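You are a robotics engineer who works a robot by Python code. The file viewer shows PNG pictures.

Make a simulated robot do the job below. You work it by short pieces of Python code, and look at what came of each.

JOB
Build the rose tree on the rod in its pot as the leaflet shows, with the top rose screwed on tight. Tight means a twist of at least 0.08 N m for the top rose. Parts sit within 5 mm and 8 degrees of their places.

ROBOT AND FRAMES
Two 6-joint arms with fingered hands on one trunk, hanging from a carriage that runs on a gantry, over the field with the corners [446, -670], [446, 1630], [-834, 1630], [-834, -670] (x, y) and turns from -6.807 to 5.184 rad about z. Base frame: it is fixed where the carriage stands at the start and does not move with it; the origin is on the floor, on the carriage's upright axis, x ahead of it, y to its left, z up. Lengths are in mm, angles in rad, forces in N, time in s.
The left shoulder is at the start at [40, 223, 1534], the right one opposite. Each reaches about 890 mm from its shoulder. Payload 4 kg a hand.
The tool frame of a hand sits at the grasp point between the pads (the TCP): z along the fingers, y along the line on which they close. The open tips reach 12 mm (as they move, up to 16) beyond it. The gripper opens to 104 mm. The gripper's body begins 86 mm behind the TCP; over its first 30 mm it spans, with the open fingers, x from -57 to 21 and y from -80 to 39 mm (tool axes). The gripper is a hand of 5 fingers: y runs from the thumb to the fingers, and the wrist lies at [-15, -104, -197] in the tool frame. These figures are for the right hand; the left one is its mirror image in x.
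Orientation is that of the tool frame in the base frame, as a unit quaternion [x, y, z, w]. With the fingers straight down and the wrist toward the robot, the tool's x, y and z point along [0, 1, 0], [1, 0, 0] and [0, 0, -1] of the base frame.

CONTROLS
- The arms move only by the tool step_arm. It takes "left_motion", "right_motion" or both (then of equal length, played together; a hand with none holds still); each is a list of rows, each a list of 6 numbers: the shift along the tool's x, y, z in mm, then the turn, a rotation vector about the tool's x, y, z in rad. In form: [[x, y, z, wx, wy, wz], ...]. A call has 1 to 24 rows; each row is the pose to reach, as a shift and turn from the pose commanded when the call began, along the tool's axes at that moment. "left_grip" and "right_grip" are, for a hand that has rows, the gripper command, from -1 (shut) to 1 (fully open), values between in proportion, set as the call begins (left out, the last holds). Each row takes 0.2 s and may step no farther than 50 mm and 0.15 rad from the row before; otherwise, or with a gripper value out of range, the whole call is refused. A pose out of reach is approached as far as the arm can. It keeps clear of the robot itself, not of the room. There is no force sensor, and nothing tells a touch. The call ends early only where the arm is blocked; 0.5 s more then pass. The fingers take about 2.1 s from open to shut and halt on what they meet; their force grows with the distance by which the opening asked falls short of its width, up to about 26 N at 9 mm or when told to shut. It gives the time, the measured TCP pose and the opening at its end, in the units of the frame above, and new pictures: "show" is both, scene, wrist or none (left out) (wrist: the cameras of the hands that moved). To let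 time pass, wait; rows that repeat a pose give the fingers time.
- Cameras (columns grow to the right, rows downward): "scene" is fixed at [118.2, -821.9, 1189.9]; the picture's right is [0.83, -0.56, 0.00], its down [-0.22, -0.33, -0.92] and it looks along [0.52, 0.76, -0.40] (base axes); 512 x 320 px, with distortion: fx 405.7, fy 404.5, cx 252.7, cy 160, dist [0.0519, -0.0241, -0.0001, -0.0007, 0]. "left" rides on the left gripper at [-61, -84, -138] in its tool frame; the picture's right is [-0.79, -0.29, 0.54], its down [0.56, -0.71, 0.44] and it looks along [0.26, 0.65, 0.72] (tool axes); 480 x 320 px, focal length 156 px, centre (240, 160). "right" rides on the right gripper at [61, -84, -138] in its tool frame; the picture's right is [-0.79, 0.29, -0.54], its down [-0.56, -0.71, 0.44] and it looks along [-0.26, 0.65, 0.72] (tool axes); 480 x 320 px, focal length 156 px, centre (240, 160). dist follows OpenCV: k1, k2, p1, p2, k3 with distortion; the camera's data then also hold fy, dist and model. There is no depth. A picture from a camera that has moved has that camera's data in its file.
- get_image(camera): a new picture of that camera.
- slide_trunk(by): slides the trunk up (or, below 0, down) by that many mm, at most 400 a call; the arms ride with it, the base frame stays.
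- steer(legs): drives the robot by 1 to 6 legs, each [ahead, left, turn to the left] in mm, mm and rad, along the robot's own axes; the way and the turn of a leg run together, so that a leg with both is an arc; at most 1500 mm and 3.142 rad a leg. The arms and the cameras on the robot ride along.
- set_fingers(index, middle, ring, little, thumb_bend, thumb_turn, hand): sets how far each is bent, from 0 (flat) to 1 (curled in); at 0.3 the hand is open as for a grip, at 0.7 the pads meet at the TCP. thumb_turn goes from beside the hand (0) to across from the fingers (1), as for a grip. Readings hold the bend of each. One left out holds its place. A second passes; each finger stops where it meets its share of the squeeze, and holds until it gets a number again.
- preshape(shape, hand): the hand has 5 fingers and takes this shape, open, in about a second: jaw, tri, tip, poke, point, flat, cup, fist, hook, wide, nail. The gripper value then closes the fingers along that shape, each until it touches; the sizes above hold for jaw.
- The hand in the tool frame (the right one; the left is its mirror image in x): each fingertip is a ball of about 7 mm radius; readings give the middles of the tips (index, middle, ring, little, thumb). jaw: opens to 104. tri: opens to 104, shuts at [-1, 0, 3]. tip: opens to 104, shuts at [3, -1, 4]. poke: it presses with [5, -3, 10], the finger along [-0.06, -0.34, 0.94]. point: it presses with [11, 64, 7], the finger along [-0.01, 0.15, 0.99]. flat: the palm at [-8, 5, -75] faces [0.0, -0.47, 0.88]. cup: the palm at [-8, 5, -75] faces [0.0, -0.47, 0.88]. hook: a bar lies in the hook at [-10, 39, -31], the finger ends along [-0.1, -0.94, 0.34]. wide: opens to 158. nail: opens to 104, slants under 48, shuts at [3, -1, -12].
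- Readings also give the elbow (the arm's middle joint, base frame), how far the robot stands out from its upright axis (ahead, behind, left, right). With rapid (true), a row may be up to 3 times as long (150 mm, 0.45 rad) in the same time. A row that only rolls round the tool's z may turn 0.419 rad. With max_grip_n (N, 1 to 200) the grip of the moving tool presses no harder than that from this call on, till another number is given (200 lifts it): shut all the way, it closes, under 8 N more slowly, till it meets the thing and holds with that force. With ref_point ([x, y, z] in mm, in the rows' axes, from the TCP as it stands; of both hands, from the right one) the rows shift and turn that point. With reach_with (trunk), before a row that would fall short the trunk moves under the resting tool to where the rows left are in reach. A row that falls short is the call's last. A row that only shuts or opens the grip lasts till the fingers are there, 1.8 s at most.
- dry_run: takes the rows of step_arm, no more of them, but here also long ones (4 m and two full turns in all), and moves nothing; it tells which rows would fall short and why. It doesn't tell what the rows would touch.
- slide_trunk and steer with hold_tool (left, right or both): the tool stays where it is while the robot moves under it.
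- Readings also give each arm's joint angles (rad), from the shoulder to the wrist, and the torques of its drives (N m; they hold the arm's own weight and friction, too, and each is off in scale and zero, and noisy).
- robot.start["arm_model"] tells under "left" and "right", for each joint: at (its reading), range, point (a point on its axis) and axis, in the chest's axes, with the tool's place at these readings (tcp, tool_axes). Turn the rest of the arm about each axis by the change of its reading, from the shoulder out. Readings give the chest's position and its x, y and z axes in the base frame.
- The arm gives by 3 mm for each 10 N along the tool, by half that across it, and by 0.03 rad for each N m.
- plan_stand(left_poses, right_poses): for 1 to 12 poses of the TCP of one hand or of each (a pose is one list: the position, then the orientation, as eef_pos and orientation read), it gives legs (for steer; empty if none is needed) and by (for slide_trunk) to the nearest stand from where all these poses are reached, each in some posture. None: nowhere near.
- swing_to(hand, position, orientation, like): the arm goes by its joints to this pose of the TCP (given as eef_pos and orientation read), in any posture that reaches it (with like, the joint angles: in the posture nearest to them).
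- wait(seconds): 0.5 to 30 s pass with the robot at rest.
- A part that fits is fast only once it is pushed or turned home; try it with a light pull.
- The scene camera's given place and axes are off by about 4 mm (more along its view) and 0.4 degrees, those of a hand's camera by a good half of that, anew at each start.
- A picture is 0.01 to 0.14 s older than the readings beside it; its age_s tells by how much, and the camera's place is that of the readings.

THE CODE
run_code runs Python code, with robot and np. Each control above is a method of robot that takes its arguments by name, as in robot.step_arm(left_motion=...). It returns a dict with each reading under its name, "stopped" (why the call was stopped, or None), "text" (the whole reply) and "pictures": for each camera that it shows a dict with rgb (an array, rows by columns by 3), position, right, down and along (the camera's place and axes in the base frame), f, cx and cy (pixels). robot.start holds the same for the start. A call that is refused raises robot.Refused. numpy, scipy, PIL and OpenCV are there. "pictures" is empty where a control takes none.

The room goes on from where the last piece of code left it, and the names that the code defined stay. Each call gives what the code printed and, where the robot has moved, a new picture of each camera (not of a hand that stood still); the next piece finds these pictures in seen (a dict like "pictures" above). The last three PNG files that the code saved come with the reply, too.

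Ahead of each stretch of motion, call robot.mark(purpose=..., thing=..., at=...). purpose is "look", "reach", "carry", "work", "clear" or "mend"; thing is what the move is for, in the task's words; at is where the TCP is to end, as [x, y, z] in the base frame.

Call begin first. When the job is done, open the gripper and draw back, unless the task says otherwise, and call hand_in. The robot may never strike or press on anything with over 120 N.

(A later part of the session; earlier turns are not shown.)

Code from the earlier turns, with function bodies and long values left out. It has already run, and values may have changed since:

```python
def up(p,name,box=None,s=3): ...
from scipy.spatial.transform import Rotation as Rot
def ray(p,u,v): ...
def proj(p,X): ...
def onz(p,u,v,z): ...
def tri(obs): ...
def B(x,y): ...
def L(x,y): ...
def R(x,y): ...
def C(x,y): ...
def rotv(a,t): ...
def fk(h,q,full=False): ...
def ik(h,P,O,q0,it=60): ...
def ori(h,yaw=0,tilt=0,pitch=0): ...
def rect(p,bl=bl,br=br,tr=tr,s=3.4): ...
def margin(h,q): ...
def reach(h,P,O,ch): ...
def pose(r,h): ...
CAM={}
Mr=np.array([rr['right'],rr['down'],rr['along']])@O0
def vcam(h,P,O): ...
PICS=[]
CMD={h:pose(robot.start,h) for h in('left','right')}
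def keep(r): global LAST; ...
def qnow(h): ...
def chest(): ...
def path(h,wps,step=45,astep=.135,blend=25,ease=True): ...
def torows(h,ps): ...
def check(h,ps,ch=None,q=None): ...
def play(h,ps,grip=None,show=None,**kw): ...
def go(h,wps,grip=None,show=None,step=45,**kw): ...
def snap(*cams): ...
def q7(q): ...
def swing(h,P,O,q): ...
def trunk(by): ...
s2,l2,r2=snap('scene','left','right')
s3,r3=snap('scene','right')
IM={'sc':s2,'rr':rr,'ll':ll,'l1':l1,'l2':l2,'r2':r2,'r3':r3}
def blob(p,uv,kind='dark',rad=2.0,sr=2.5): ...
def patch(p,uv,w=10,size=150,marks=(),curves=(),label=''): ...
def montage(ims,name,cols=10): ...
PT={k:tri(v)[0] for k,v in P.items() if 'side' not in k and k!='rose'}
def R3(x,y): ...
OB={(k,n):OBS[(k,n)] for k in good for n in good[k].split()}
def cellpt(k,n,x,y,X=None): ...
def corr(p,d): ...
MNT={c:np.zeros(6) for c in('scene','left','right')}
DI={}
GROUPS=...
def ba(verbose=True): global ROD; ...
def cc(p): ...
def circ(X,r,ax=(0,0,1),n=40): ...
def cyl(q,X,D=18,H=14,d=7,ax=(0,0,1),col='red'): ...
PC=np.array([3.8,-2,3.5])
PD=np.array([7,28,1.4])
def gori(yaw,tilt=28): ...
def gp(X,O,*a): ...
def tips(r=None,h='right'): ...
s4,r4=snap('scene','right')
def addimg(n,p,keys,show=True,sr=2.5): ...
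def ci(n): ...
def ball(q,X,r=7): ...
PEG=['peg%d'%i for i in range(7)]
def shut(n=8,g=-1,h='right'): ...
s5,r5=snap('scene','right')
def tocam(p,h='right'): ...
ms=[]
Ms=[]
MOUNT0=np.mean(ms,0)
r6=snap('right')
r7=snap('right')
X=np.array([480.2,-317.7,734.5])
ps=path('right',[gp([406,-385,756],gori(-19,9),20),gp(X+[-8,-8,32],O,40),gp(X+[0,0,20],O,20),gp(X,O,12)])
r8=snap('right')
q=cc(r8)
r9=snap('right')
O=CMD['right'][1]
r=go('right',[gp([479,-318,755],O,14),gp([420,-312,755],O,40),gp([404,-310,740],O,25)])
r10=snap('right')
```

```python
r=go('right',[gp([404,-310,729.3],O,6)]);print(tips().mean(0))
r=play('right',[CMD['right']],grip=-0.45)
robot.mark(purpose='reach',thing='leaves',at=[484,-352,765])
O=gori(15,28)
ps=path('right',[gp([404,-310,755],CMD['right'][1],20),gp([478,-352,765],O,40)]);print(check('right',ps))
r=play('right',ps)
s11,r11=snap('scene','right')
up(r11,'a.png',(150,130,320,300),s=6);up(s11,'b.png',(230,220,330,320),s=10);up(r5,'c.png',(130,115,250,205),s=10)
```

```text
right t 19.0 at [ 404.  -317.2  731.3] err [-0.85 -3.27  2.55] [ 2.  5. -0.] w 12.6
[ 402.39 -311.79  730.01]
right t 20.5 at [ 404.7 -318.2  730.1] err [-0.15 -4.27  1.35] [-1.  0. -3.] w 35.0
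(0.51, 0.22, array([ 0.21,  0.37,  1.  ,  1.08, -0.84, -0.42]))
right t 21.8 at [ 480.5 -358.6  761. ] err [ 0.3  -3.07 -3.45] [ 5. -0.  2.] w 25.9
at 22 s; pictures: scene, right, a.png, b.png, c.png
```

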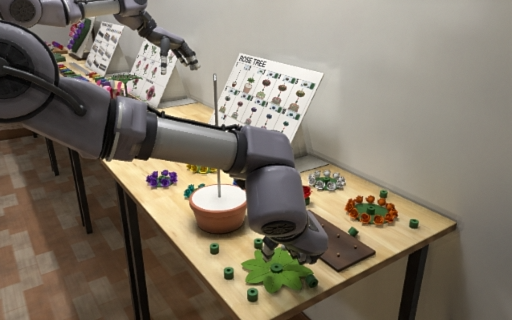

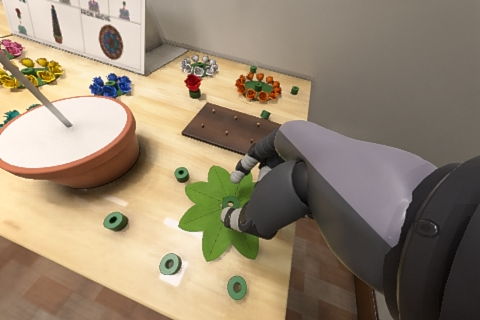

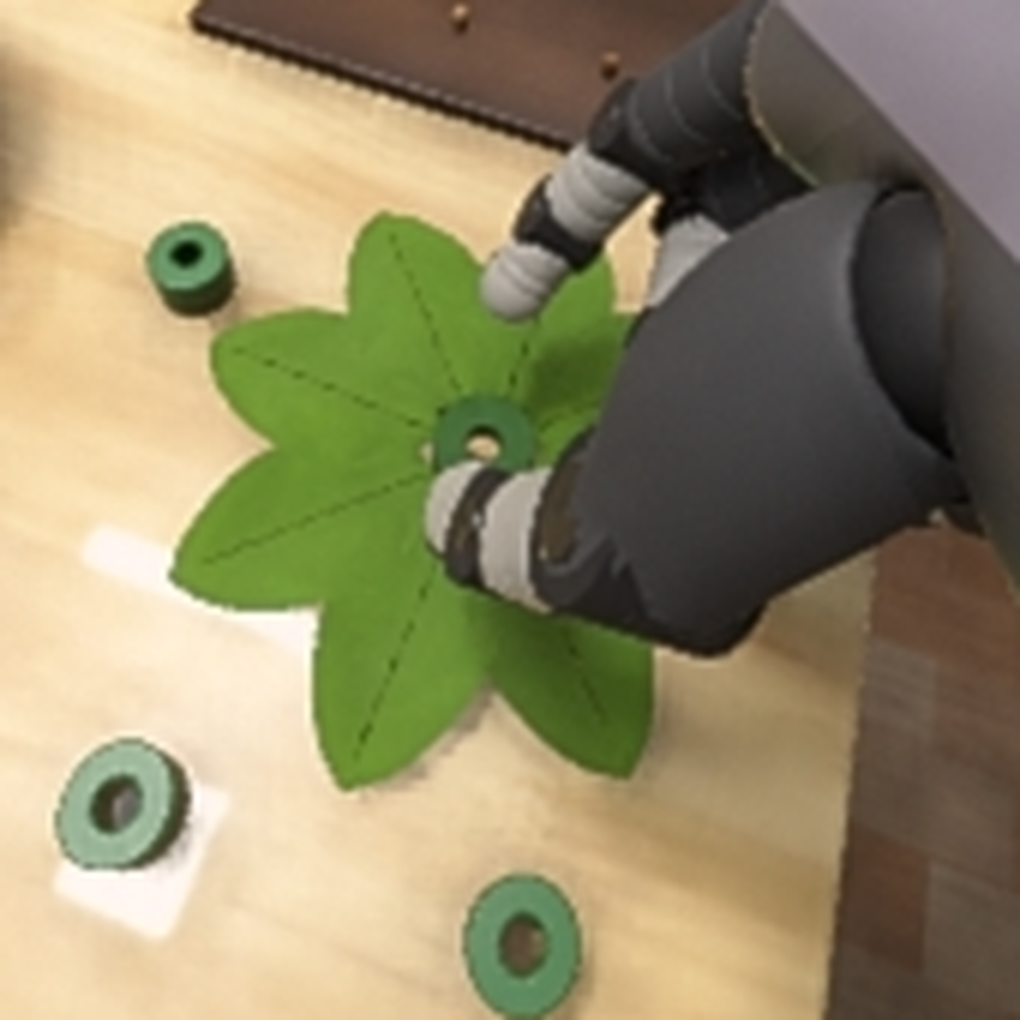

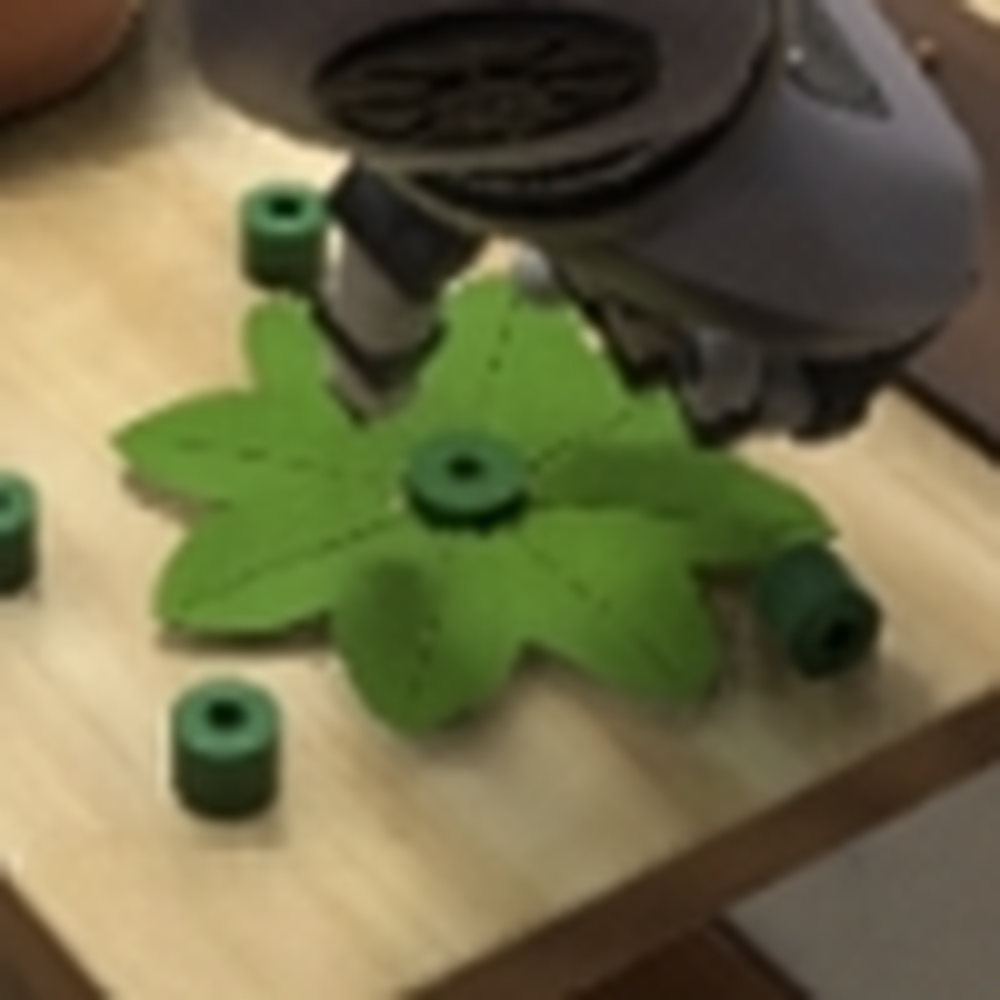

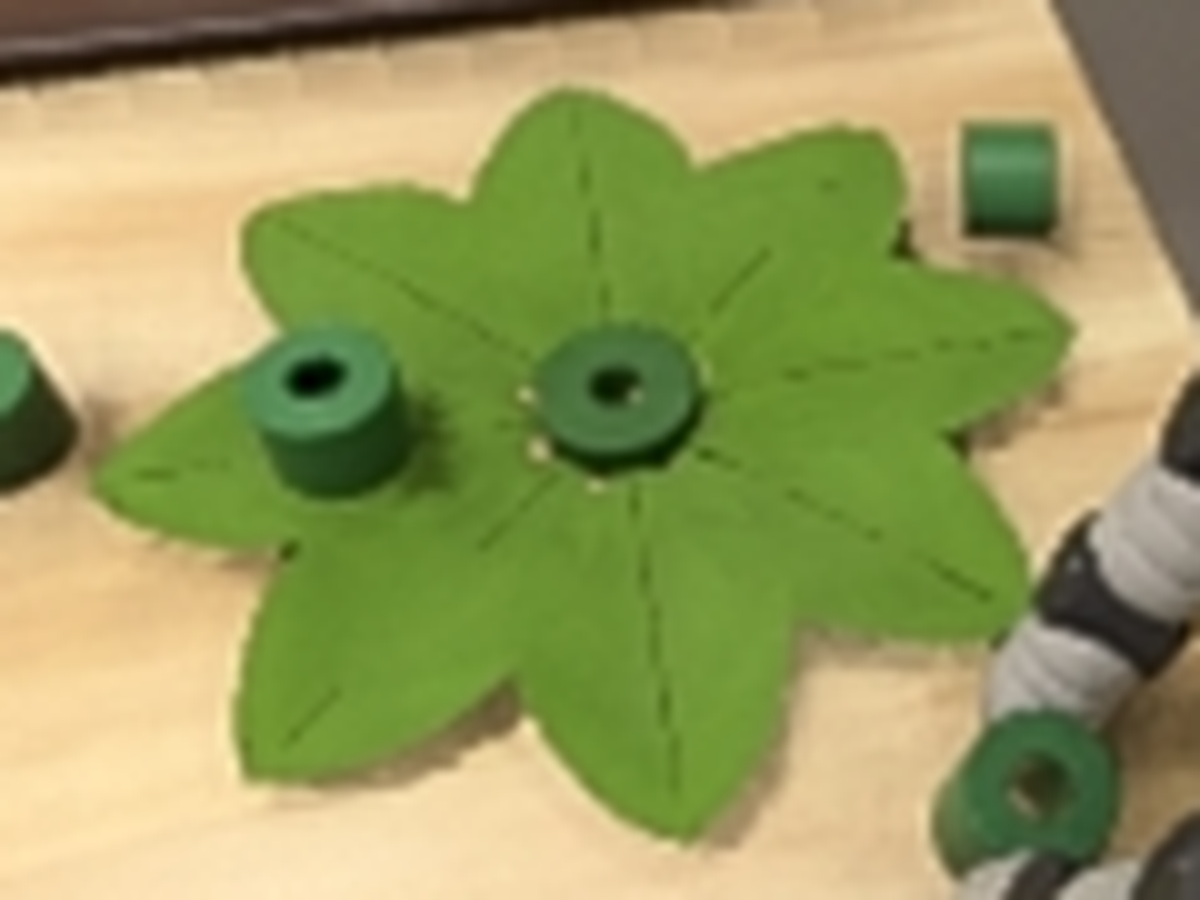

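```python
IM['s11']=s11
ims=addimg('r5',r5,PEG+['spB','spC','orange'])+addimg('r11',r11,['peg0','peg1','peg3','peg4','peg5','spB','orange'])+addimg('r6',r6,PEG+['spB'])+addimg('r8',r8,['peg0','peg1','peg3','peg4','peg5','spB','spC','orange'])+addimg('r10',r10,PEG+['spB'])
montage(ims,'b.png',12)
f5=lambda x,y:np.array([130+x/10-.5,115+y/10-.5]);f11=lambda x,y:np.array([150+x/6-.5,130+y/6-.5]);fs=lambda x,y:np.array([230+x/10-.5,220+y/10-.5])
OB[('leaf','r5')]=f5(616,384);OB[('leaf','r11')]=f11(483,442);OB[('leaf','sc')]=fs(464,467)
LF={'t0':[('r5',92,485),('r11',215,347)],'t1':[('r5',245,778),('r11',170,577),('sc',110,440)],'t2':[('r5',688,840),('r11',347,790),('sc',158,618)],'t3':[('r11',628,778),('sc',415,738)],'t5':[('r5',1075,330),('sc',836,533)],
'n0':[('r5',290,548),('r11',274,447)],'n1':[('r5',515,682),('r11',323,605),('sc',228,508)],'n2':[('r5',798,622),('r11',487,690),('sc',330,610)],'n3':[('r5',950,433),('sc',695,570)],'n7':[('r5',472,203),]}
ba(False)
for k,l in LF.items():
    if len(l)<2: continue
    X,e=tri([(ci(n),*{'r5':f5,'r11':f11,'sc':fs}[n](x,y)) for n,x,y in l]);d=X-PT['leaf'];print(k,X,e,np.hypot(*d[:2]).round(1),np.degrees(np.arctan2(d[1],d[0])).round())
print(PT['leaf'],PT['spB'],PT['rodtop'],MNT,{n:DI[n].round(1).tolist() for n in DI})
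ims=[patch(IM[n],proj(ci(n),PT['leaf'])[0],14,380,curves=cyl(ci(n),PT['leaf'],21,4)) for n in('r5','r6','r4')]+[patch(s11,proj(ci('sc'),PT['leaf'])[0],14,380,curves=cyl(ci('sc'),PT['leaf'],21,4))]
montage(ims,'a.png')
```

```text
t0 [ 481.7 -290.   724.8] [0.7, 0.7] 63.2 90.0
t1 [ 437.6 -305.8  721.5] [0.7, 0.5, 0.3] 65.1 133.0
t2 [ 417.3 -352.5  722.4] [0.6, 0.6, 0.2] 64.9 179.0
t3 [ 436.  -399.5  721.8] [0.8, 0.8] 65.4 -135.0
t5 [ 494.3 -419.7  733.8] [17.8, 17.8] 67.6 -80.0
n0 [ 466.2 -312.6  725.1] [0.7, 0.7] 43.7 112.0
n1 [ 442.6 -335.8  723. ] [0.5, 0.2, 0.5] 43.3 156.0
n2 [ 440.  -370.1  725.8] [0.6, 0.7, 0.6] 45.5 -158.0
n3 [ 484.5 -399.2  721.1] [13.8, 13.8] 46.0 -87.0
[ 482.23 -353.21  726.2 ] [ 496.74 -276.05  732.27] [ 482.56 -151.91 1037.81] {'scene': array([-2.92,  3.95,  1.96, -2.27,  0.99,  0.46]), 'left': array([ 1.63,  0.17, -0.4 , -1.71, -0.63, -1.44]), 'right': array([-0.06, -0.68,  2.03,  2.55,  1.39,  3.34])} {'l1': [0.1, -0.1, -0.0, -0.0, -0.4, 0.4], 'l2': [0.1, -0.1, 0.0, -0.4, -0.6, 0.0], 'll': [-0.1, 0.2, -0.0, 0.1, 0.9, -0.9], 'r2': [-0.3, 0.2, -0.7, 0.0, 2.2, 0.1], 'r3': [0.4, -0.3, 0.2, -0.4, -1.7, -0.2], 'rr': [0.2, 0.1, 0.0, -0.3, -0.4, 0.2], 'r4': [-1.3, -0.4, -0.3, -0.0, 0.4, -0.2], 'r10': [-0.1, 0.2, 0.3, 0.6, 0.2, -0.6], 'r11': [0.1, -1.3, -0.0, -0.6, -0.0, -0.3], 'r5': [0.4, 0.8, 0.4, 1.2, -1.5, 0.2], 'r6': [0.0, 0.1, 0.1, -0.0, -0.1, 0.4], 'r8': [-0.2, 0.0, -0.1, 0.3, 1.8, 1.1]}
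at 22 s; pictures: b.png, a.png
```

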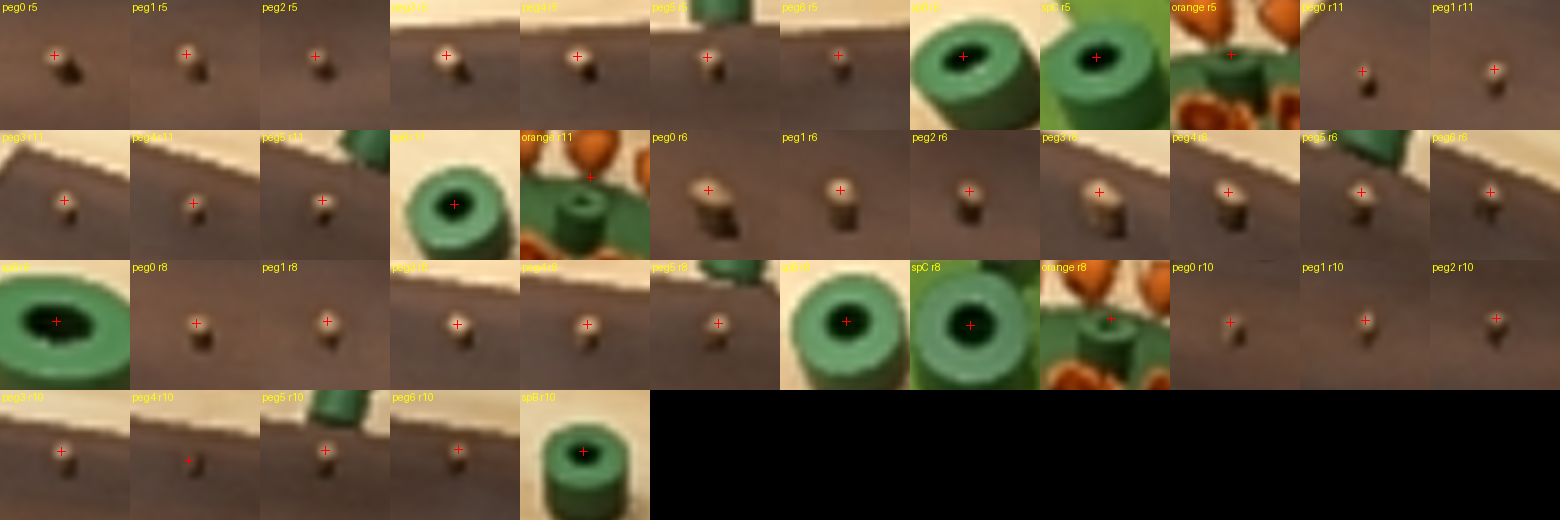

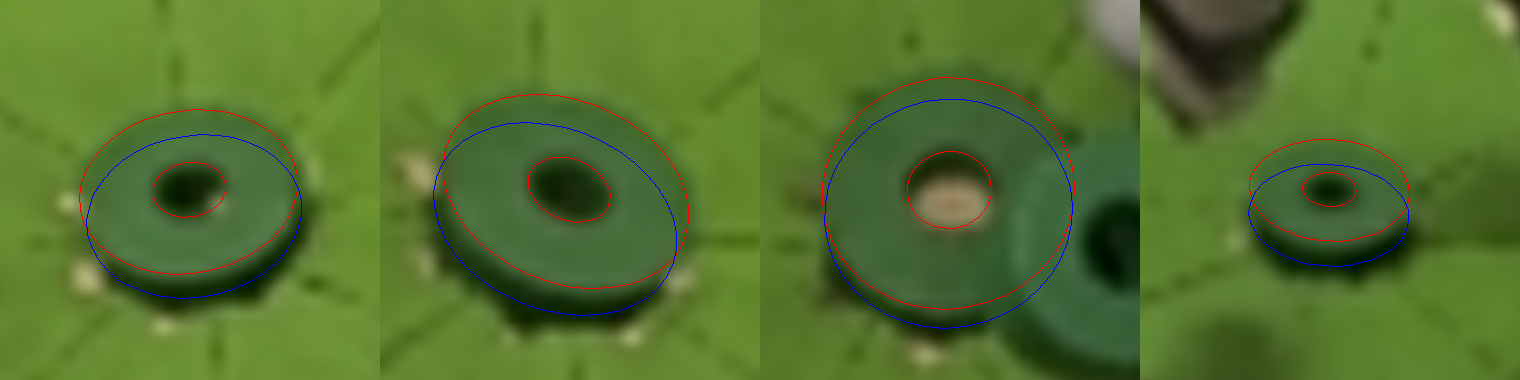

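```python
for k in [k for k in OB if k[0]=='orange' and k[1] in('r5','r11','r8','r4')]+[('peg4','r10')]: del OB[k]
ba(False);print(PT['leaf'])
PCN,PDN=PC.copy(),PD.copy()
PC=np.array([5.2,-0.6,2.7]);PD=np.array([10.8,110,1.5])
BIAS=np.array([0,-3,1.5])
O=gori(67.3,28);X=np.r_[PT['leaf'][:2],737]
ps=path('right',[gp(X+[0,0,22],gori(60,28),30),gp(X,O,12)]);print(len(ps),check('right',ps))
robot.mark(purpose='reach',thing='leaves',at=[482,-353,726])
r=play('right',ps,grip=1);print(tips(),tips().mean(0),r['right_fingertips'])
s12,r12=snap('scene','right')
ims=addimg('r12',r12,['peg0','peg3','peg4','spB','spA'],sr=3);q=cc(r12)
montage([patch(r12,(232,200),75,750,curves=[(ball(q,t),'cyan') for t in tips()]+cyl(q,PT['leaf'],22,4)),patch(s12,(277,268),50,750,curves=[(ball(cc(s12),t),'cyan') for t in tips()])],'a.png');montage(ims,'b.png')
```

```text
[ 482.28 -353.    726.32]
9 (-1.0, 0.22, array([ 0.48,  0.29,  0.73,  0.95, -1.5 , -1.32]))
right t 22.9 at [ 481.1 -356.3  761.2] err [-6.63 -4.07 25.76] [ -20.   11. -732.] w 81.2
time: 22.9
left_eef_pos: [650.6, 380.0, 951.0]
left_orientation: [0.662, 0.725, -0.114, 0.153]
left_gripper_width: 103.8
left_shape: jaw
left_bend: [0.3, 0.3, 0.3, 0.3, 0.3, 0.98]
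left_fingertips: [[-10.8, 58.4, 2.9], [10.0, 59.6, 3.9], [31.5, 58.6, 0.4], [55.6, 55.2, -18.3], [-0.1, -59.3, 2.3]]
left_joint angles: [0.543, 0.351, 0.0, 1.098, 0.709, -1.0, -0.04]
left_joint torques: [10.04, 7.12, -1.84, 4.77, -0.41, 0.95, 0.17]
left_elbow: [232.3, 343.1, 1147.4]
right_eef_pos: [481.1, -356.3, 761.2]
right_orientation: [0.562, 0.792, 0.114, -0.209]
right_gripper_width: 81.2
right_shape: tip
right_bend: [0.38, 0.93, 0.95, 0.96, 0.39, 0.99]
right_fingertips: [[10.5, 48.1, 4.4], [-10.4, -4.5, -47.2], [-25.8, -6.8, -55.7], [-42.5, -9.0, -62.3], [-0.4, -48.9, 3.3]]
right_joint angles: [0.583, 0.375, 0.0, 0.384, 1.23, -1.033, -1.051]
right_joint torques: [14.54, 6.53, -0.05, 4.94, 0.12, -0.3, 0.02]
right_elbow: [244.3, -349.9, 1157.7]
right hand out of reach, approached as far as the arm can: row 3 (row 3: the arm is stretched; short by 2.0 mm and 0.07 rad)
right joints allow a turn about the tool's z of: [0.0, 0.0]
trunk travel left (down, up): [-582.0, 218.0]
robot x, y, heading: [0.8, -1.4, -0.002]
stands out: [723.0, 94.0, 507.0, 545.0]
chest position: [-0.9, 0.1, 1409.5]
chest axes: [[1.0, 0.0, 0.0], [0.0, 1.0, 0.0], [0.0, 0.0, 1.0]]
Traceback (most recent call last):
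  File "code23", line 9, in <module>
    r=play('right',ps,grip=1);print(tips(),tips().mean(0),r['right_fingertips'])
  File "code8", line 38, in play
    print(r['text']);CMD[h]=(Pm,Om);raise RuntimeError('short')
                                    ^^^^^^^^^^^^^^^^^^^^^^^^^^^
RuntimeError: short
at 23 s; pictures: scene, right
```

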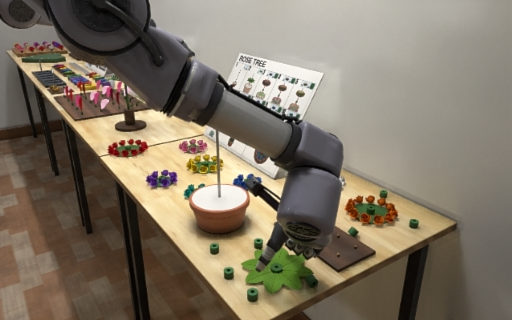

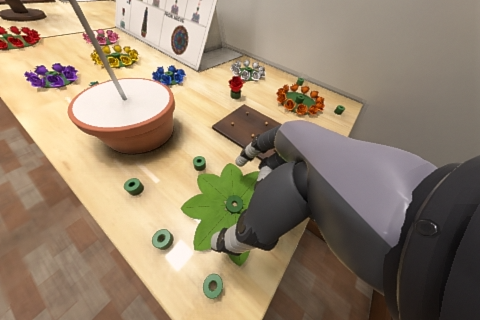

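```python
_play=play
def play(h,ps,grip=None,show=None,force=False,**kw):
    m=check(h,ps)
    if m[0]<0 and not force: raise RuntimeError('unreachable %s'%(m,))
    return _play(h,ps,grip,show,**kw)
s12,r12=snap('scene','right')
ims=[]
for s_ in(s12,s11,s3,s4,s5):
    rd=s_['rd'];Pp,Oo=pose(rd,'right');q=cc(s_);t=Pp+np.array(rd['right_fingertips'])@Oo.T
    kn=Pp+np.array([[-10,30,-38],[-30,28,-42],[-49,22,-50]])@Oo.T
    ims.append(patch(s_,proj(q,Pp+Oo@[-20,0,-25])[0],35,500,curves=[(ball(q,x),'cyan') for x in t]+[(ball(q,x,9),'red') for x in kn]))
montage(ims,'a.png',3)
for yaw,tl in[(22.3,22),(22.3,28),(-22.7,28)]:
    print(yaw,tl,check('right',path('right',[gp(np.r_[PT['leaf'][:2],724],gori(yaw,tl))])))
```

```text
22.3 22 (-1.0, 0.33, array([ 0.36,  0.34,  0.71,  1.16, -0.88, -0.9 ]))
22.3 28 (-1.0, 0.07, array([ 0.51,  0.35,  0.43,  1.28, -0.97, -1.04]))
-22.7 28 (0.29, 0.29, array([ 0.1 ,  0.23,  0.99,  0.67, -0.39,  0.2 ]))
at 23 s; pictures: a.png
```

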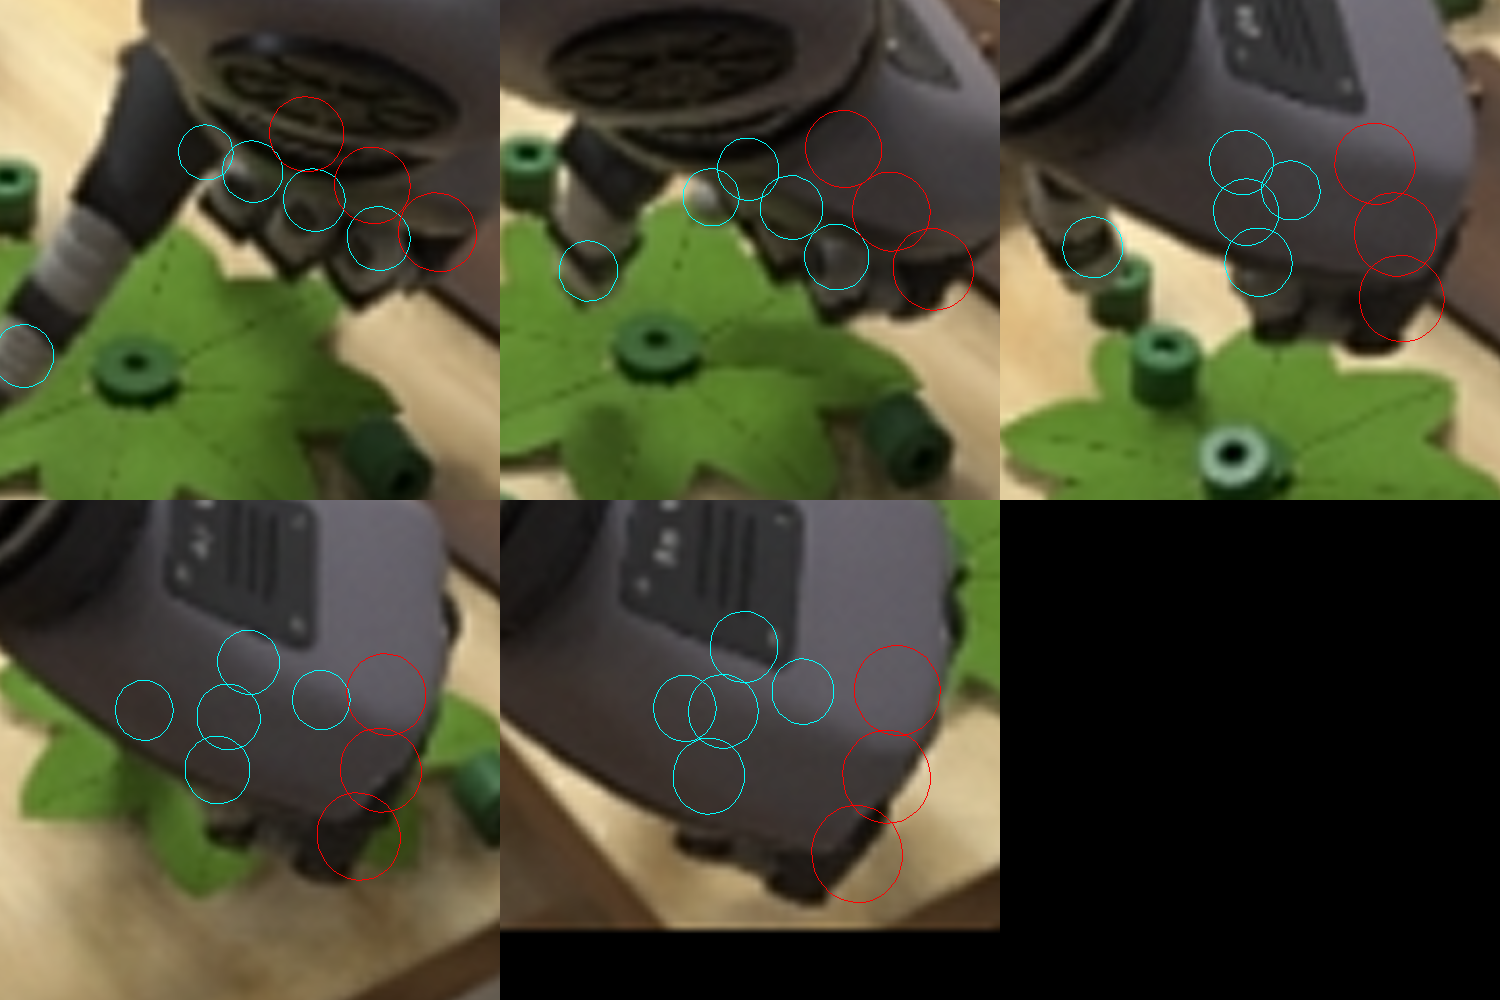

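```python
BIAS=np.array([0,0,2.])
O=gori(-22.7,28);X=np.r_[PT['leaf'][:2],737]
ps=path('right',[gp(X+[0,0,14],gori(-15,28),30),gp(X,O,12)]);print(len(ps),check('right',ps))
r=play('right',ps,grip=1);print(tips(),tips().mean(0),r['right_fingertips'])
s13,r13=snap('scene','right')
ims=addimg('r13',r13,PEG+['spB'],sr=3);ba(False);q=ci('r13');print(DI['r13'])
montage([patch(r13,(232,200),75,900,curves=[(ball(cc(r13),t),'cyan') for t in tips()]+cyl(q,PT['leaf'],22,4))],'a.png');montage(ims,'b.png')
```

```text
7 (0.33, 0.33, array([ 0.07,  0.24,  1.06,  0.62, -0.43,  0.26]))
right t 25.1 at [ 479.6 -355.5  737.1] err [-0.46  2.95  2.16] [5. 2. 5.] w 103.9
[[ 535.24 -372.    736.77]
 [ 427.87 -327.26  737.55]] [ 481.56 -349.63  737.16] [[10.8, 56.9, 3.7], [-10.4, -4.5, -47.2], [-25.8, -6.8, -55.7], [-42.5, -9.0, -62.3], [0.0, -58.9, 2.0]]
[-0.09 -0.1   0.29 -0.43  0.61  1.34]
at 25 s; pictures: scene, right, a.png, b.png
```

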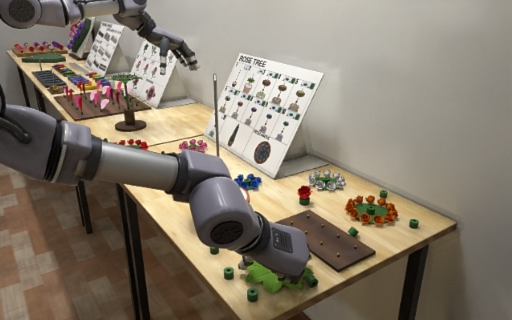

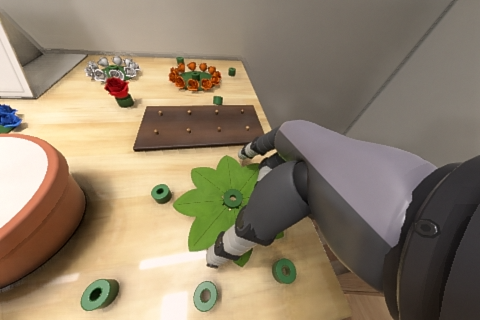

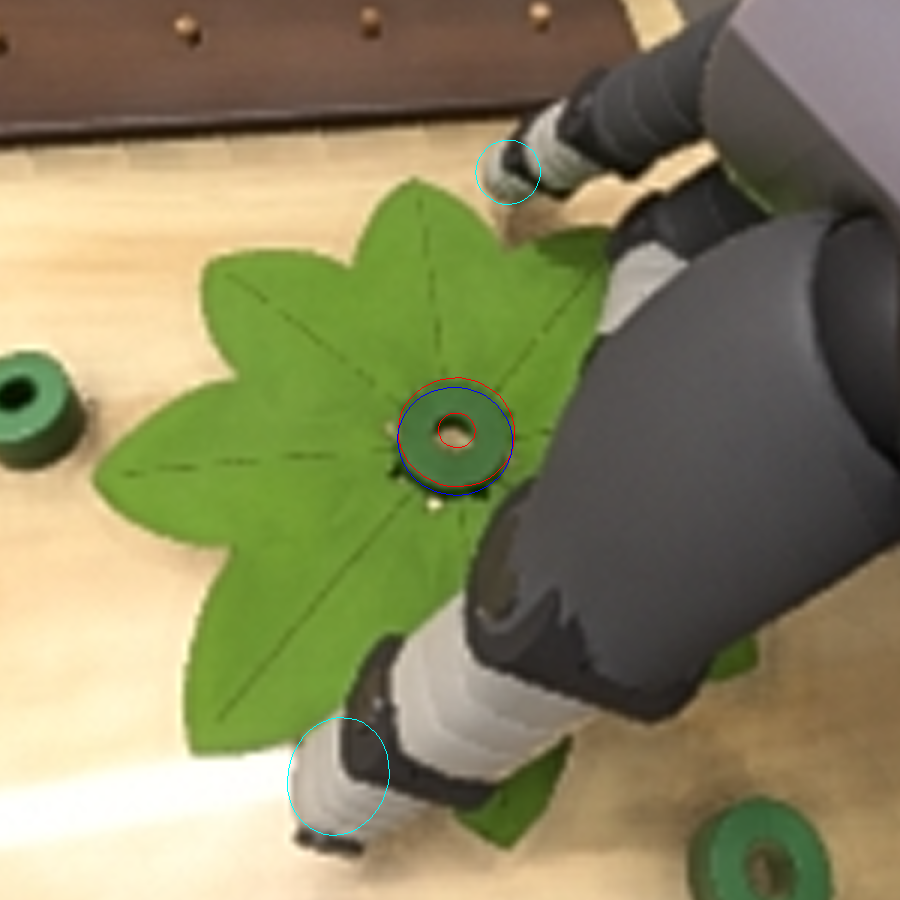

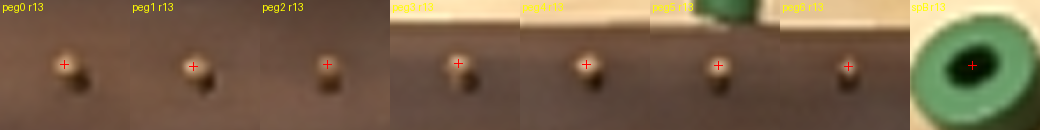

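```python
def mount():
    global MOUNT0,MOUNTR
    ms=[];Ms=[];sn=set()
    for p in PICS:
        if p['cam']=='right' and p['rd'] and p['rd']['time'] not in sn:
            sn.add(p['rd']['time']);Pp,Oo=pose(p['rd'],'right');ms.append(Oo.T@(p['position']-Pp));Ms.append(np.array([p['right'],p['down'],p['along']])@Oo)
    MOUNT0=np.mean(ms,0);U,_,Vt=np.linalg.svd(np.mean(Ms,0));MOUNTR=U@Vt;return np.std(ms,0),len(ms)
print(mount(),MOUNT0)
def toolof(q):
    "tool pose from a corrected camera"
    m=corr(dict(position=MOUNT0,right=MOUNTR[0],down=MOUNTR[1],along=MOUNTR[2]),MNT['right'])
    O=np.array([q['right'],q['down'],q['along']]).T@np.array([m['right'],m['down'],m['along']]);return q['position']-O@m['position'],O
def rel(d,step=45,h='right'): return path(h,[(CMD[h][0]+np.array(d,float),CMD[h][1])],step)
Pe,Oe=toolof(ci('r13'));c=Pe+Oe@PC;print(c,PT['leaf'])
d=np.r_[PT['leaf'][:2],724.3]-c;print(d)
r=play('right',rel(d,7));print(tips())
def shut(n=8,g=-1,h='right',k=3):
    r=play(h,[CMD[h]]*k,grip=g,max_grip_n=n);t=np.array(r[h+'_fingertips']);print(t[0],t[4],'mid',(t[0]+t[4])/2,'dist',np.linalg.norm(t[0]-t[4]).round(1));return r
r14=snap('right')
shut(6,k=4)
s15,r15=snap('scene','right')
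montage([patch(p,(232,200),75,750,curves=cyl(cc(p),PT['leaf'],22,4)) for p in(r14,r15)],'a.png')
```

```text
(array([0.66, 0.63, 0.4 ]), 12) [  60.16  -82.87 -138.62]
[ 482.41 -350.31  737.78] [ 482.09 -353.    726.28]
[ -0.32  -2.68 -13.48]
right t 25.8 at [ 480.9 -360.1  725.2] err [1.16 1.04 3.73] [ 2. -0.  4.] w 104.0
[[ 536.53 -376.64  725.03]
 [ 428.07 -330.52  725.39]]
right t 27.1 at [ 482.1 -361.3  727.7] err [ 2.36 -0.16  6.23] [-3.  1.  4.] w 92.9
time: 27.1
left_eef_pos: [651.1, 379.6, 948.9]
left_orientation: [0.662, 0.725, -0.114, 0.153]
left_gripper_width: 103.8
left_shape: jaw
left_bend: [0.3, 0.3, 0.3, 0.3, 0.3, 0.98]
left_fingertips: [[-10.8, 58.4, 2.9], [10.0, 59.6, 3.9], [31.5, 58.6, 0.4], [55.6, 55.2, -18.3], [-0.1, -59.3, 2.3]]
left_joint angles: [0.543, 0.351, 0.0, 1.098, 0.709, -1.0, -0.038]
left_joint torques: [10.58, 6.5, -2.18, 4.57, -0.53, 0.87, 0.15]
left_elbow: [232.3, 343.1, 1147.4]
right_eef_pos: [482.1, -361.3, 727.7]
right_orientation: [0.833, 0.498, 0.196, -0.137]
right_gripper_width: 92.9
right_shape: tip
right_bend: [0.36, 0.95, 0.97, 0.98, 0.32, 0.98]
right_fingertips: [[10.1, 51.0, 4.4], [-9.6, -2.9, -51.4], [-26.2, -6.7, -59.4], [-42.6, -8.5, -64.2], [0.0, -54.0, 2.4]]
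right_joint angles: [0.091, 0.244, 0.0, 1.019, 0.665, -0.41, 0.213]
right_joint torques: [5.76, 4.73, 0.06, 3.49, -0.66, -0.28, -0.1]
right_elbow: [102.8, -306.2, 1078.4]
right joints allow a turn about the tool's z of: [1.571, 0.0]
trunk travel left (down, up): [-582.0, 218.0]
robot x, y, heading: [0.9, -1.4, -0.002]
stands out: [724.0, 94.0, 507.0, 457.0]
chest position: [-0.5, -0.1, 1409.3]
chest axes: [[1.0, 0.0, 0.0004], [0.0, 1.0, -0.0003], [-0.0004, 0.0003, 1.0]]
Traceback (most recent call last):
  File "code26", line 20, in <module>
    shut(6,k=4)
    ~~~~^^^^^^^
  File "code26", line 18, in shut
    r=play(h,[CMD[h]]*k,grip=g,max_grip_n=n);t=np.array(r[h+'_fingertips']);print(t[0],t[4],'mid',(t[0]+t[4])/2,'dist',np.linalg.norm(t[0]-t[4]).round(1));return r
  File "code24", line 5, in play
    return _play(h,ps,grip,show,**kw)
  File "code8", line 38, in play
    print(r['text']);CMD[h]=(Pm,Om);raise RuntimeError('short')
                                    ^^^^^^^^^^^^^^^^^^^^^^^^^^^
RuntimeError: short
at 27 s; pictures: scene, right
```

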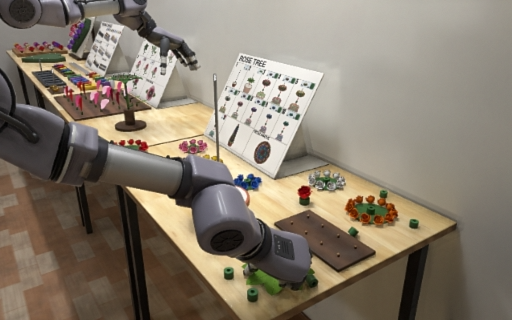

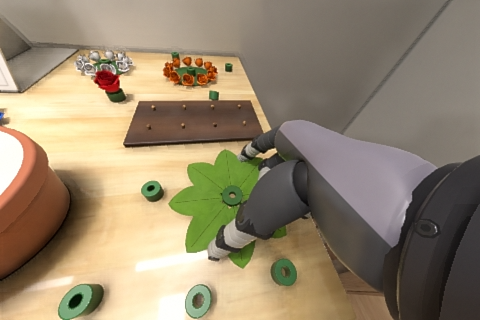

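```python
CMD['right']=(np.array([482.1,-361.3,727.7])-[2.36,-0.16,6.23],gori(-22.7,28))
def _play(h,ps,grip=None,show=None,**kw):
    for i in range(0,len(ps),24):
        seg=ps[i:i+24];a={h+'_motion':torows(h,seg)}
        if grip is not None and i==0: a[h+'_grip']=grip
        r=keep(robot.step_arm(**a,**kw));CMD[h]=seg[-1]
        Pm,Om=pose(r,h);e=Pm-CMD[h][0];ea=Rot.from_matrix(Om@CMD[h][1].T).as_rotvec()
        print(h,'t',r['time'],'at',Pm,'err',e,(ea*1000).round(),'w',r[h+'_gripper_width'])
        if r['stopped'] or 'out of reach' in r['text'] or np.linalg.norm(e)>12:
            print(r['text']);raise RuntimeError('short')
    return r
r15=snap('right')
robot.mark(purpose='carry',thing='leaves',at=[482,-152,790])
r=play('right',rel([0,0,12],6)+[(CMD['right'][0]+[0,0,z],CMD['right'][1]) for z in(26,50)]);print(r['right_fingertips'])
s16,r16=snap('scene','right')
montage([patch(p,(232,200),75,750,curves=cyl(cc(r15),PT['leaf'],22,4)) for p in(r15,r16)],'a.png');up(s16,'b.png',(200,170,350,310),s=7)
```

```text
right t 28.4 at [ 481.1 -360.2  773.4] err [1.36 0.94 1.93] [-3.  9.  0.] w 84.1
[[9.1, 43.4, 4.7], [-9.8, -4.0, -47.3], [-26.2, -6.9, -56.1], [-42.3, -9.6, -63.9], [0.0, -49.3, 4.7]]
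at 29 s; pictures: scene, right, a.png, b.png
```

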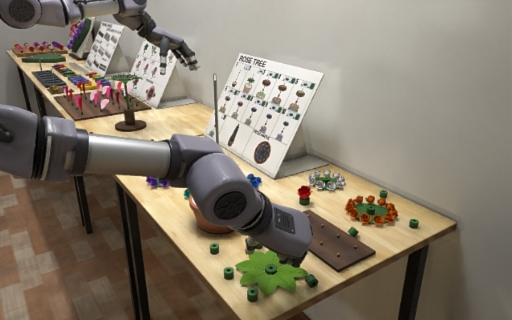

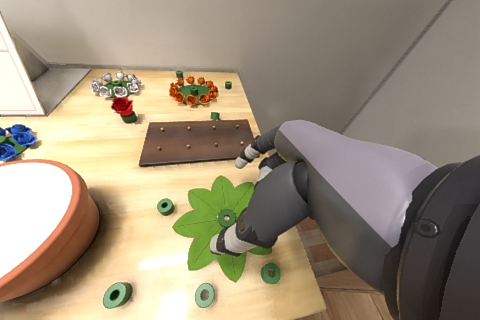

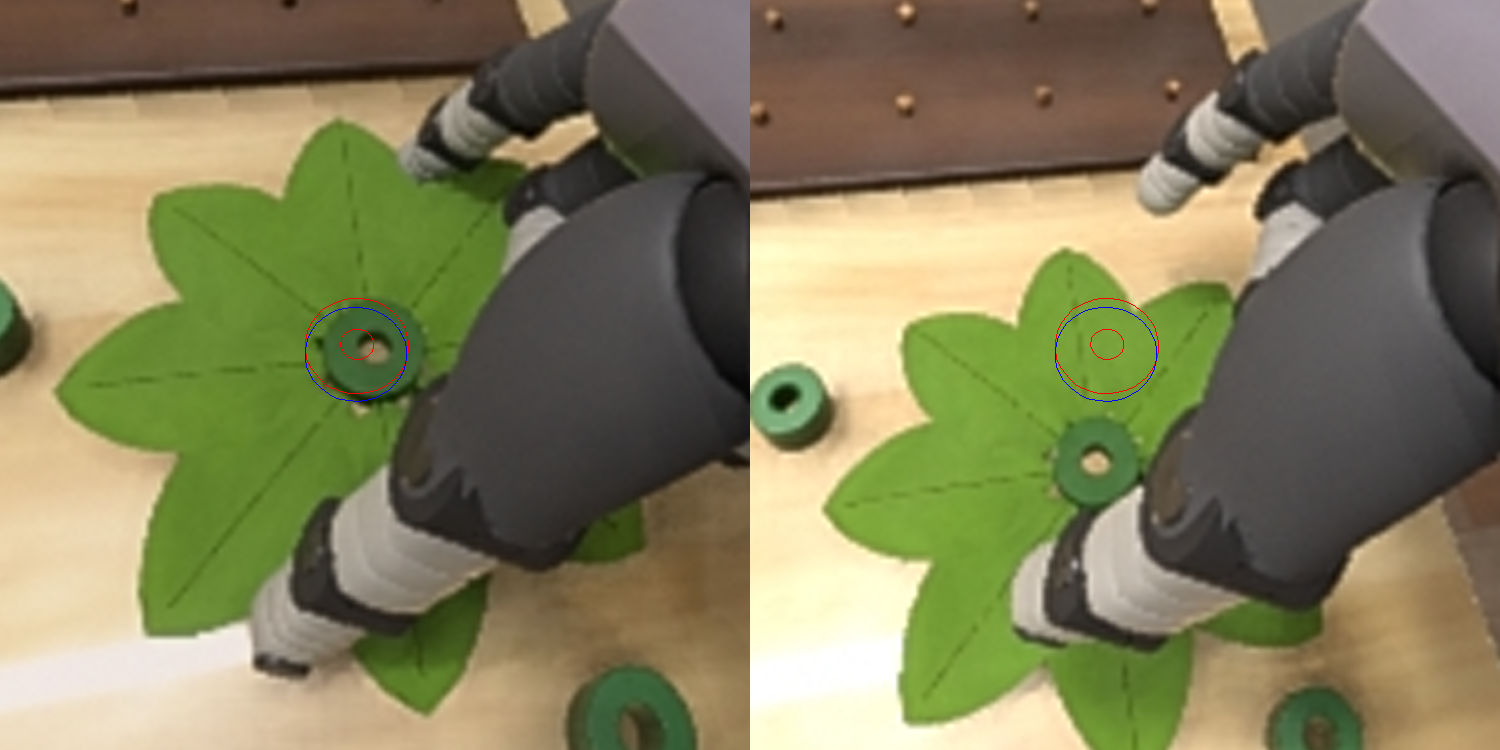

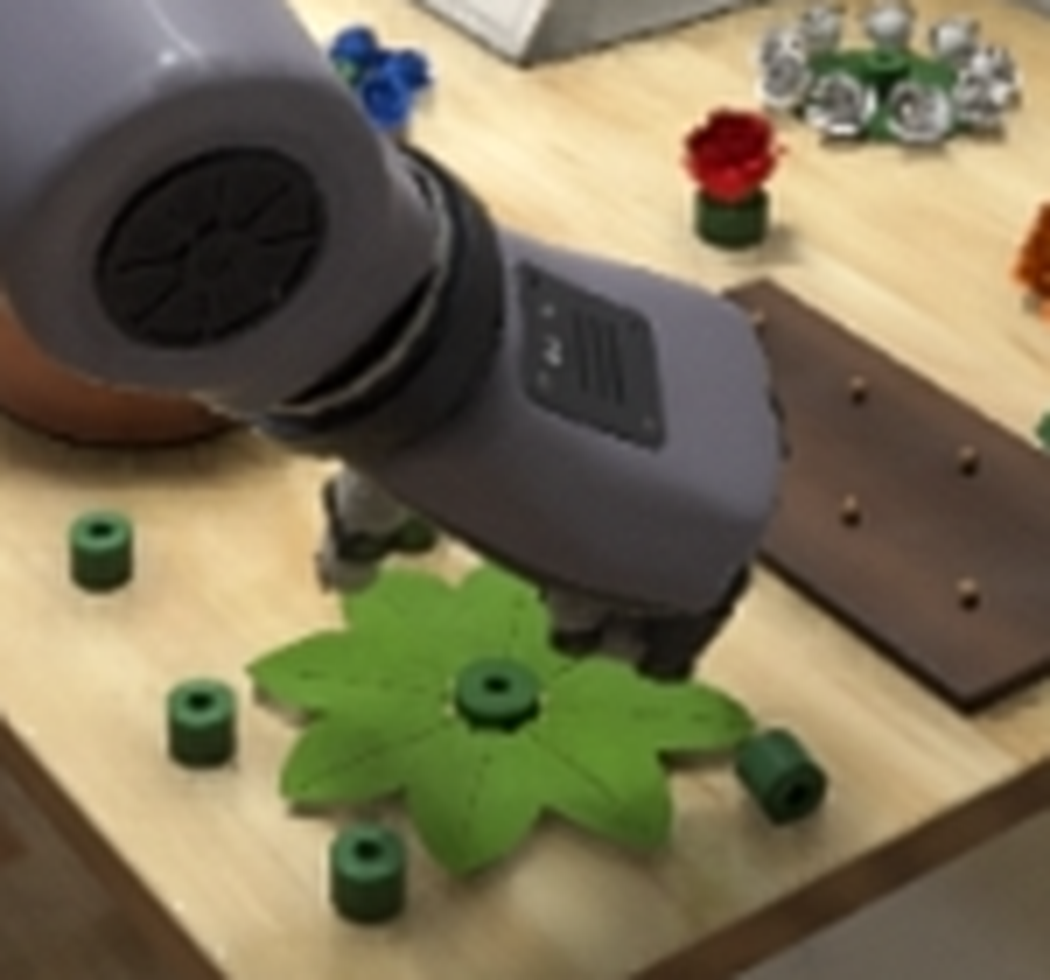

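```python
s17,r17=snap('scene','right')
ims=addimg('r17',r17,PEG+['spB'],sr=3)
IM['s17']=s17
PT['leaf2']=PT['leaf']+[-7,0,0]
OB[('leaf2','r17')]=np.array([232+(1096-750-374.5)/5,200+(461-374.5)/5]);OB[('leaf2','sc')]=np.array([200+497/7-.5,170+684/7-.5])
GROUPS.append(['leaf','leaf2'])
ba(False);print(PT['leaf2'],PT['leaf'],DI['r17'],MNT['right'])
q=ci('r17');f=lambda x,y:(232+(x-750-374.5)/5,200+(y-374.5)/5)
for x,y in[(822,510),(908,722),(905,325),(1066,249),(928,562),(933,424),(1018,326),(1130,303),(1047,655)]:
    X=onz(q,*f(x,y),723.5);d=X-PT['leaf2'];print(X,np.hypot(*d[:2]).round(1),np.degrees(np.arctan2(d[1],d[0])).round(1),(np.degrees(np.arctan2(d[1],d[0]))%22.5).round(1))
montage(ims,'b.png');up(r17,'a.png',(150,130,320,300),s=5)
```

```text
[ 471.97 -349.79  726.38] [ 482.08 -352.89  726.38] [ 0.13 -0.14  0.31 -0.15 -0.4  -0.26] [-0.5  -0.48  2.09  1.42  1.01  3.97]
[ 471.08 -284.65  723.5 ] 65.1 90.8 0.8
[ 425.74 -304.74  723.5 ] 64.6 135.7 0.7
[ 517.39 -302.78  723.5 ] 65.4 46.0 1.0
[ 536.97 -349.24  723.5 ] 65.0 0.5 0.5
[ 455.75 -308.79  723.5 ] 44.1 111.6 21.6
[ 488.26 -310.09  723.5 ] 42.9 67.7 0.2
[ 513.13 -333.26  723.5 ] 44.4 21.9 21.9
[ 516.37 -365.64  723.5 ] 47.1 -19.6 2.9
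[ 432.73 -333.95  723.5 ] 42.3 158.0 0.5
at 31 s; pictures: b.png, a.png
```

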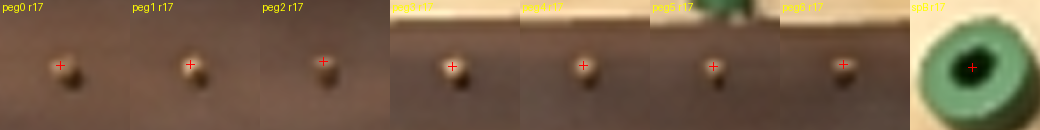

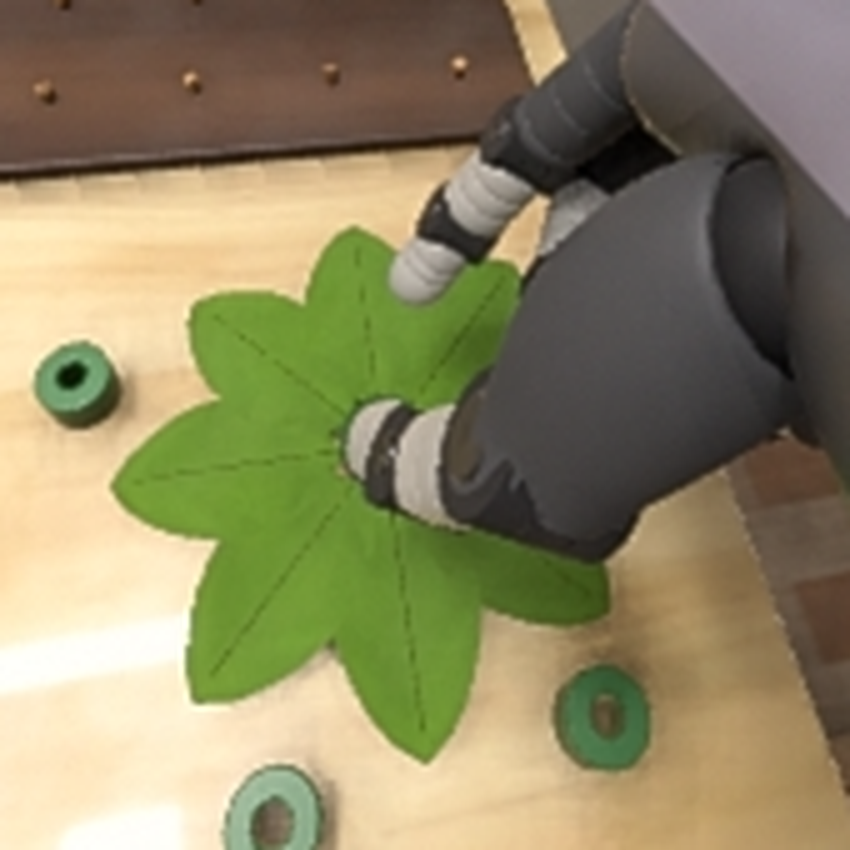

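```python
OB[('leaf2','r17')]=np.array([232+(1096-750-374.5)/5,200+(461-374.5)/5])
ims=addimg('r14',r14,PEG+['spB'],sr=3)+addimg('r15',r15,PEG+['spB'],sr=3)
ba(False)
for n in('r13','r14','r15','r17'):
    Pe,Oe=toolof(ci(n));t=np.array(IM[n]['rd']['right_fingertips']);print(n,Pe,Pe+Oe@PC,(Pe+t[[0,4]]@Oe.T).ravel(),IM[n]['rd']['right_joint torques'])
montage([patch(p,(220,240),35,500) for p in(r13,r14,r15)]+[patch(p,(243,160),25,500) for p in(r13,r14,r15)],'a.png',3)
```

```text
r13 [ 480.17 -355.7   737.66] [ 482.36 -350.23  737.75] [ 535.84 -372.1   737.39  428.39 -327.55  738.07] [8.61, 5.97, -0.03, 6.19, -0.56, 0.67, -0.03]
r14 [ 480.13 -359.3   725.5 ] [ 482.33 -353.84  725.59] [ 535.74 -375.9   725.28  427.32 -329.66  725.79] [7.87, 6.7, 0.04, 4.73, -0.71, 0.46, -0.16]
r15 [ 481.43 -361.6   727.35] [ 483.63 -356.14  727.41] [ 531.67 -375.65  726.43  434.14 -335.42  727.06] [5.76, 4.73, 0.06, 3.49, -0.66, -0.28, -0.1]
r17 [ 480.65 -360.4   772.27] [ 482.86 -354.94  772.31] [ 523.76 -371.66  770.63  438.   -335.33  770.04] [8.5, 6.47, -0.06, 6.36, -0.58, 0.78, -0.02]
at 31 s; pictures: a.png
```

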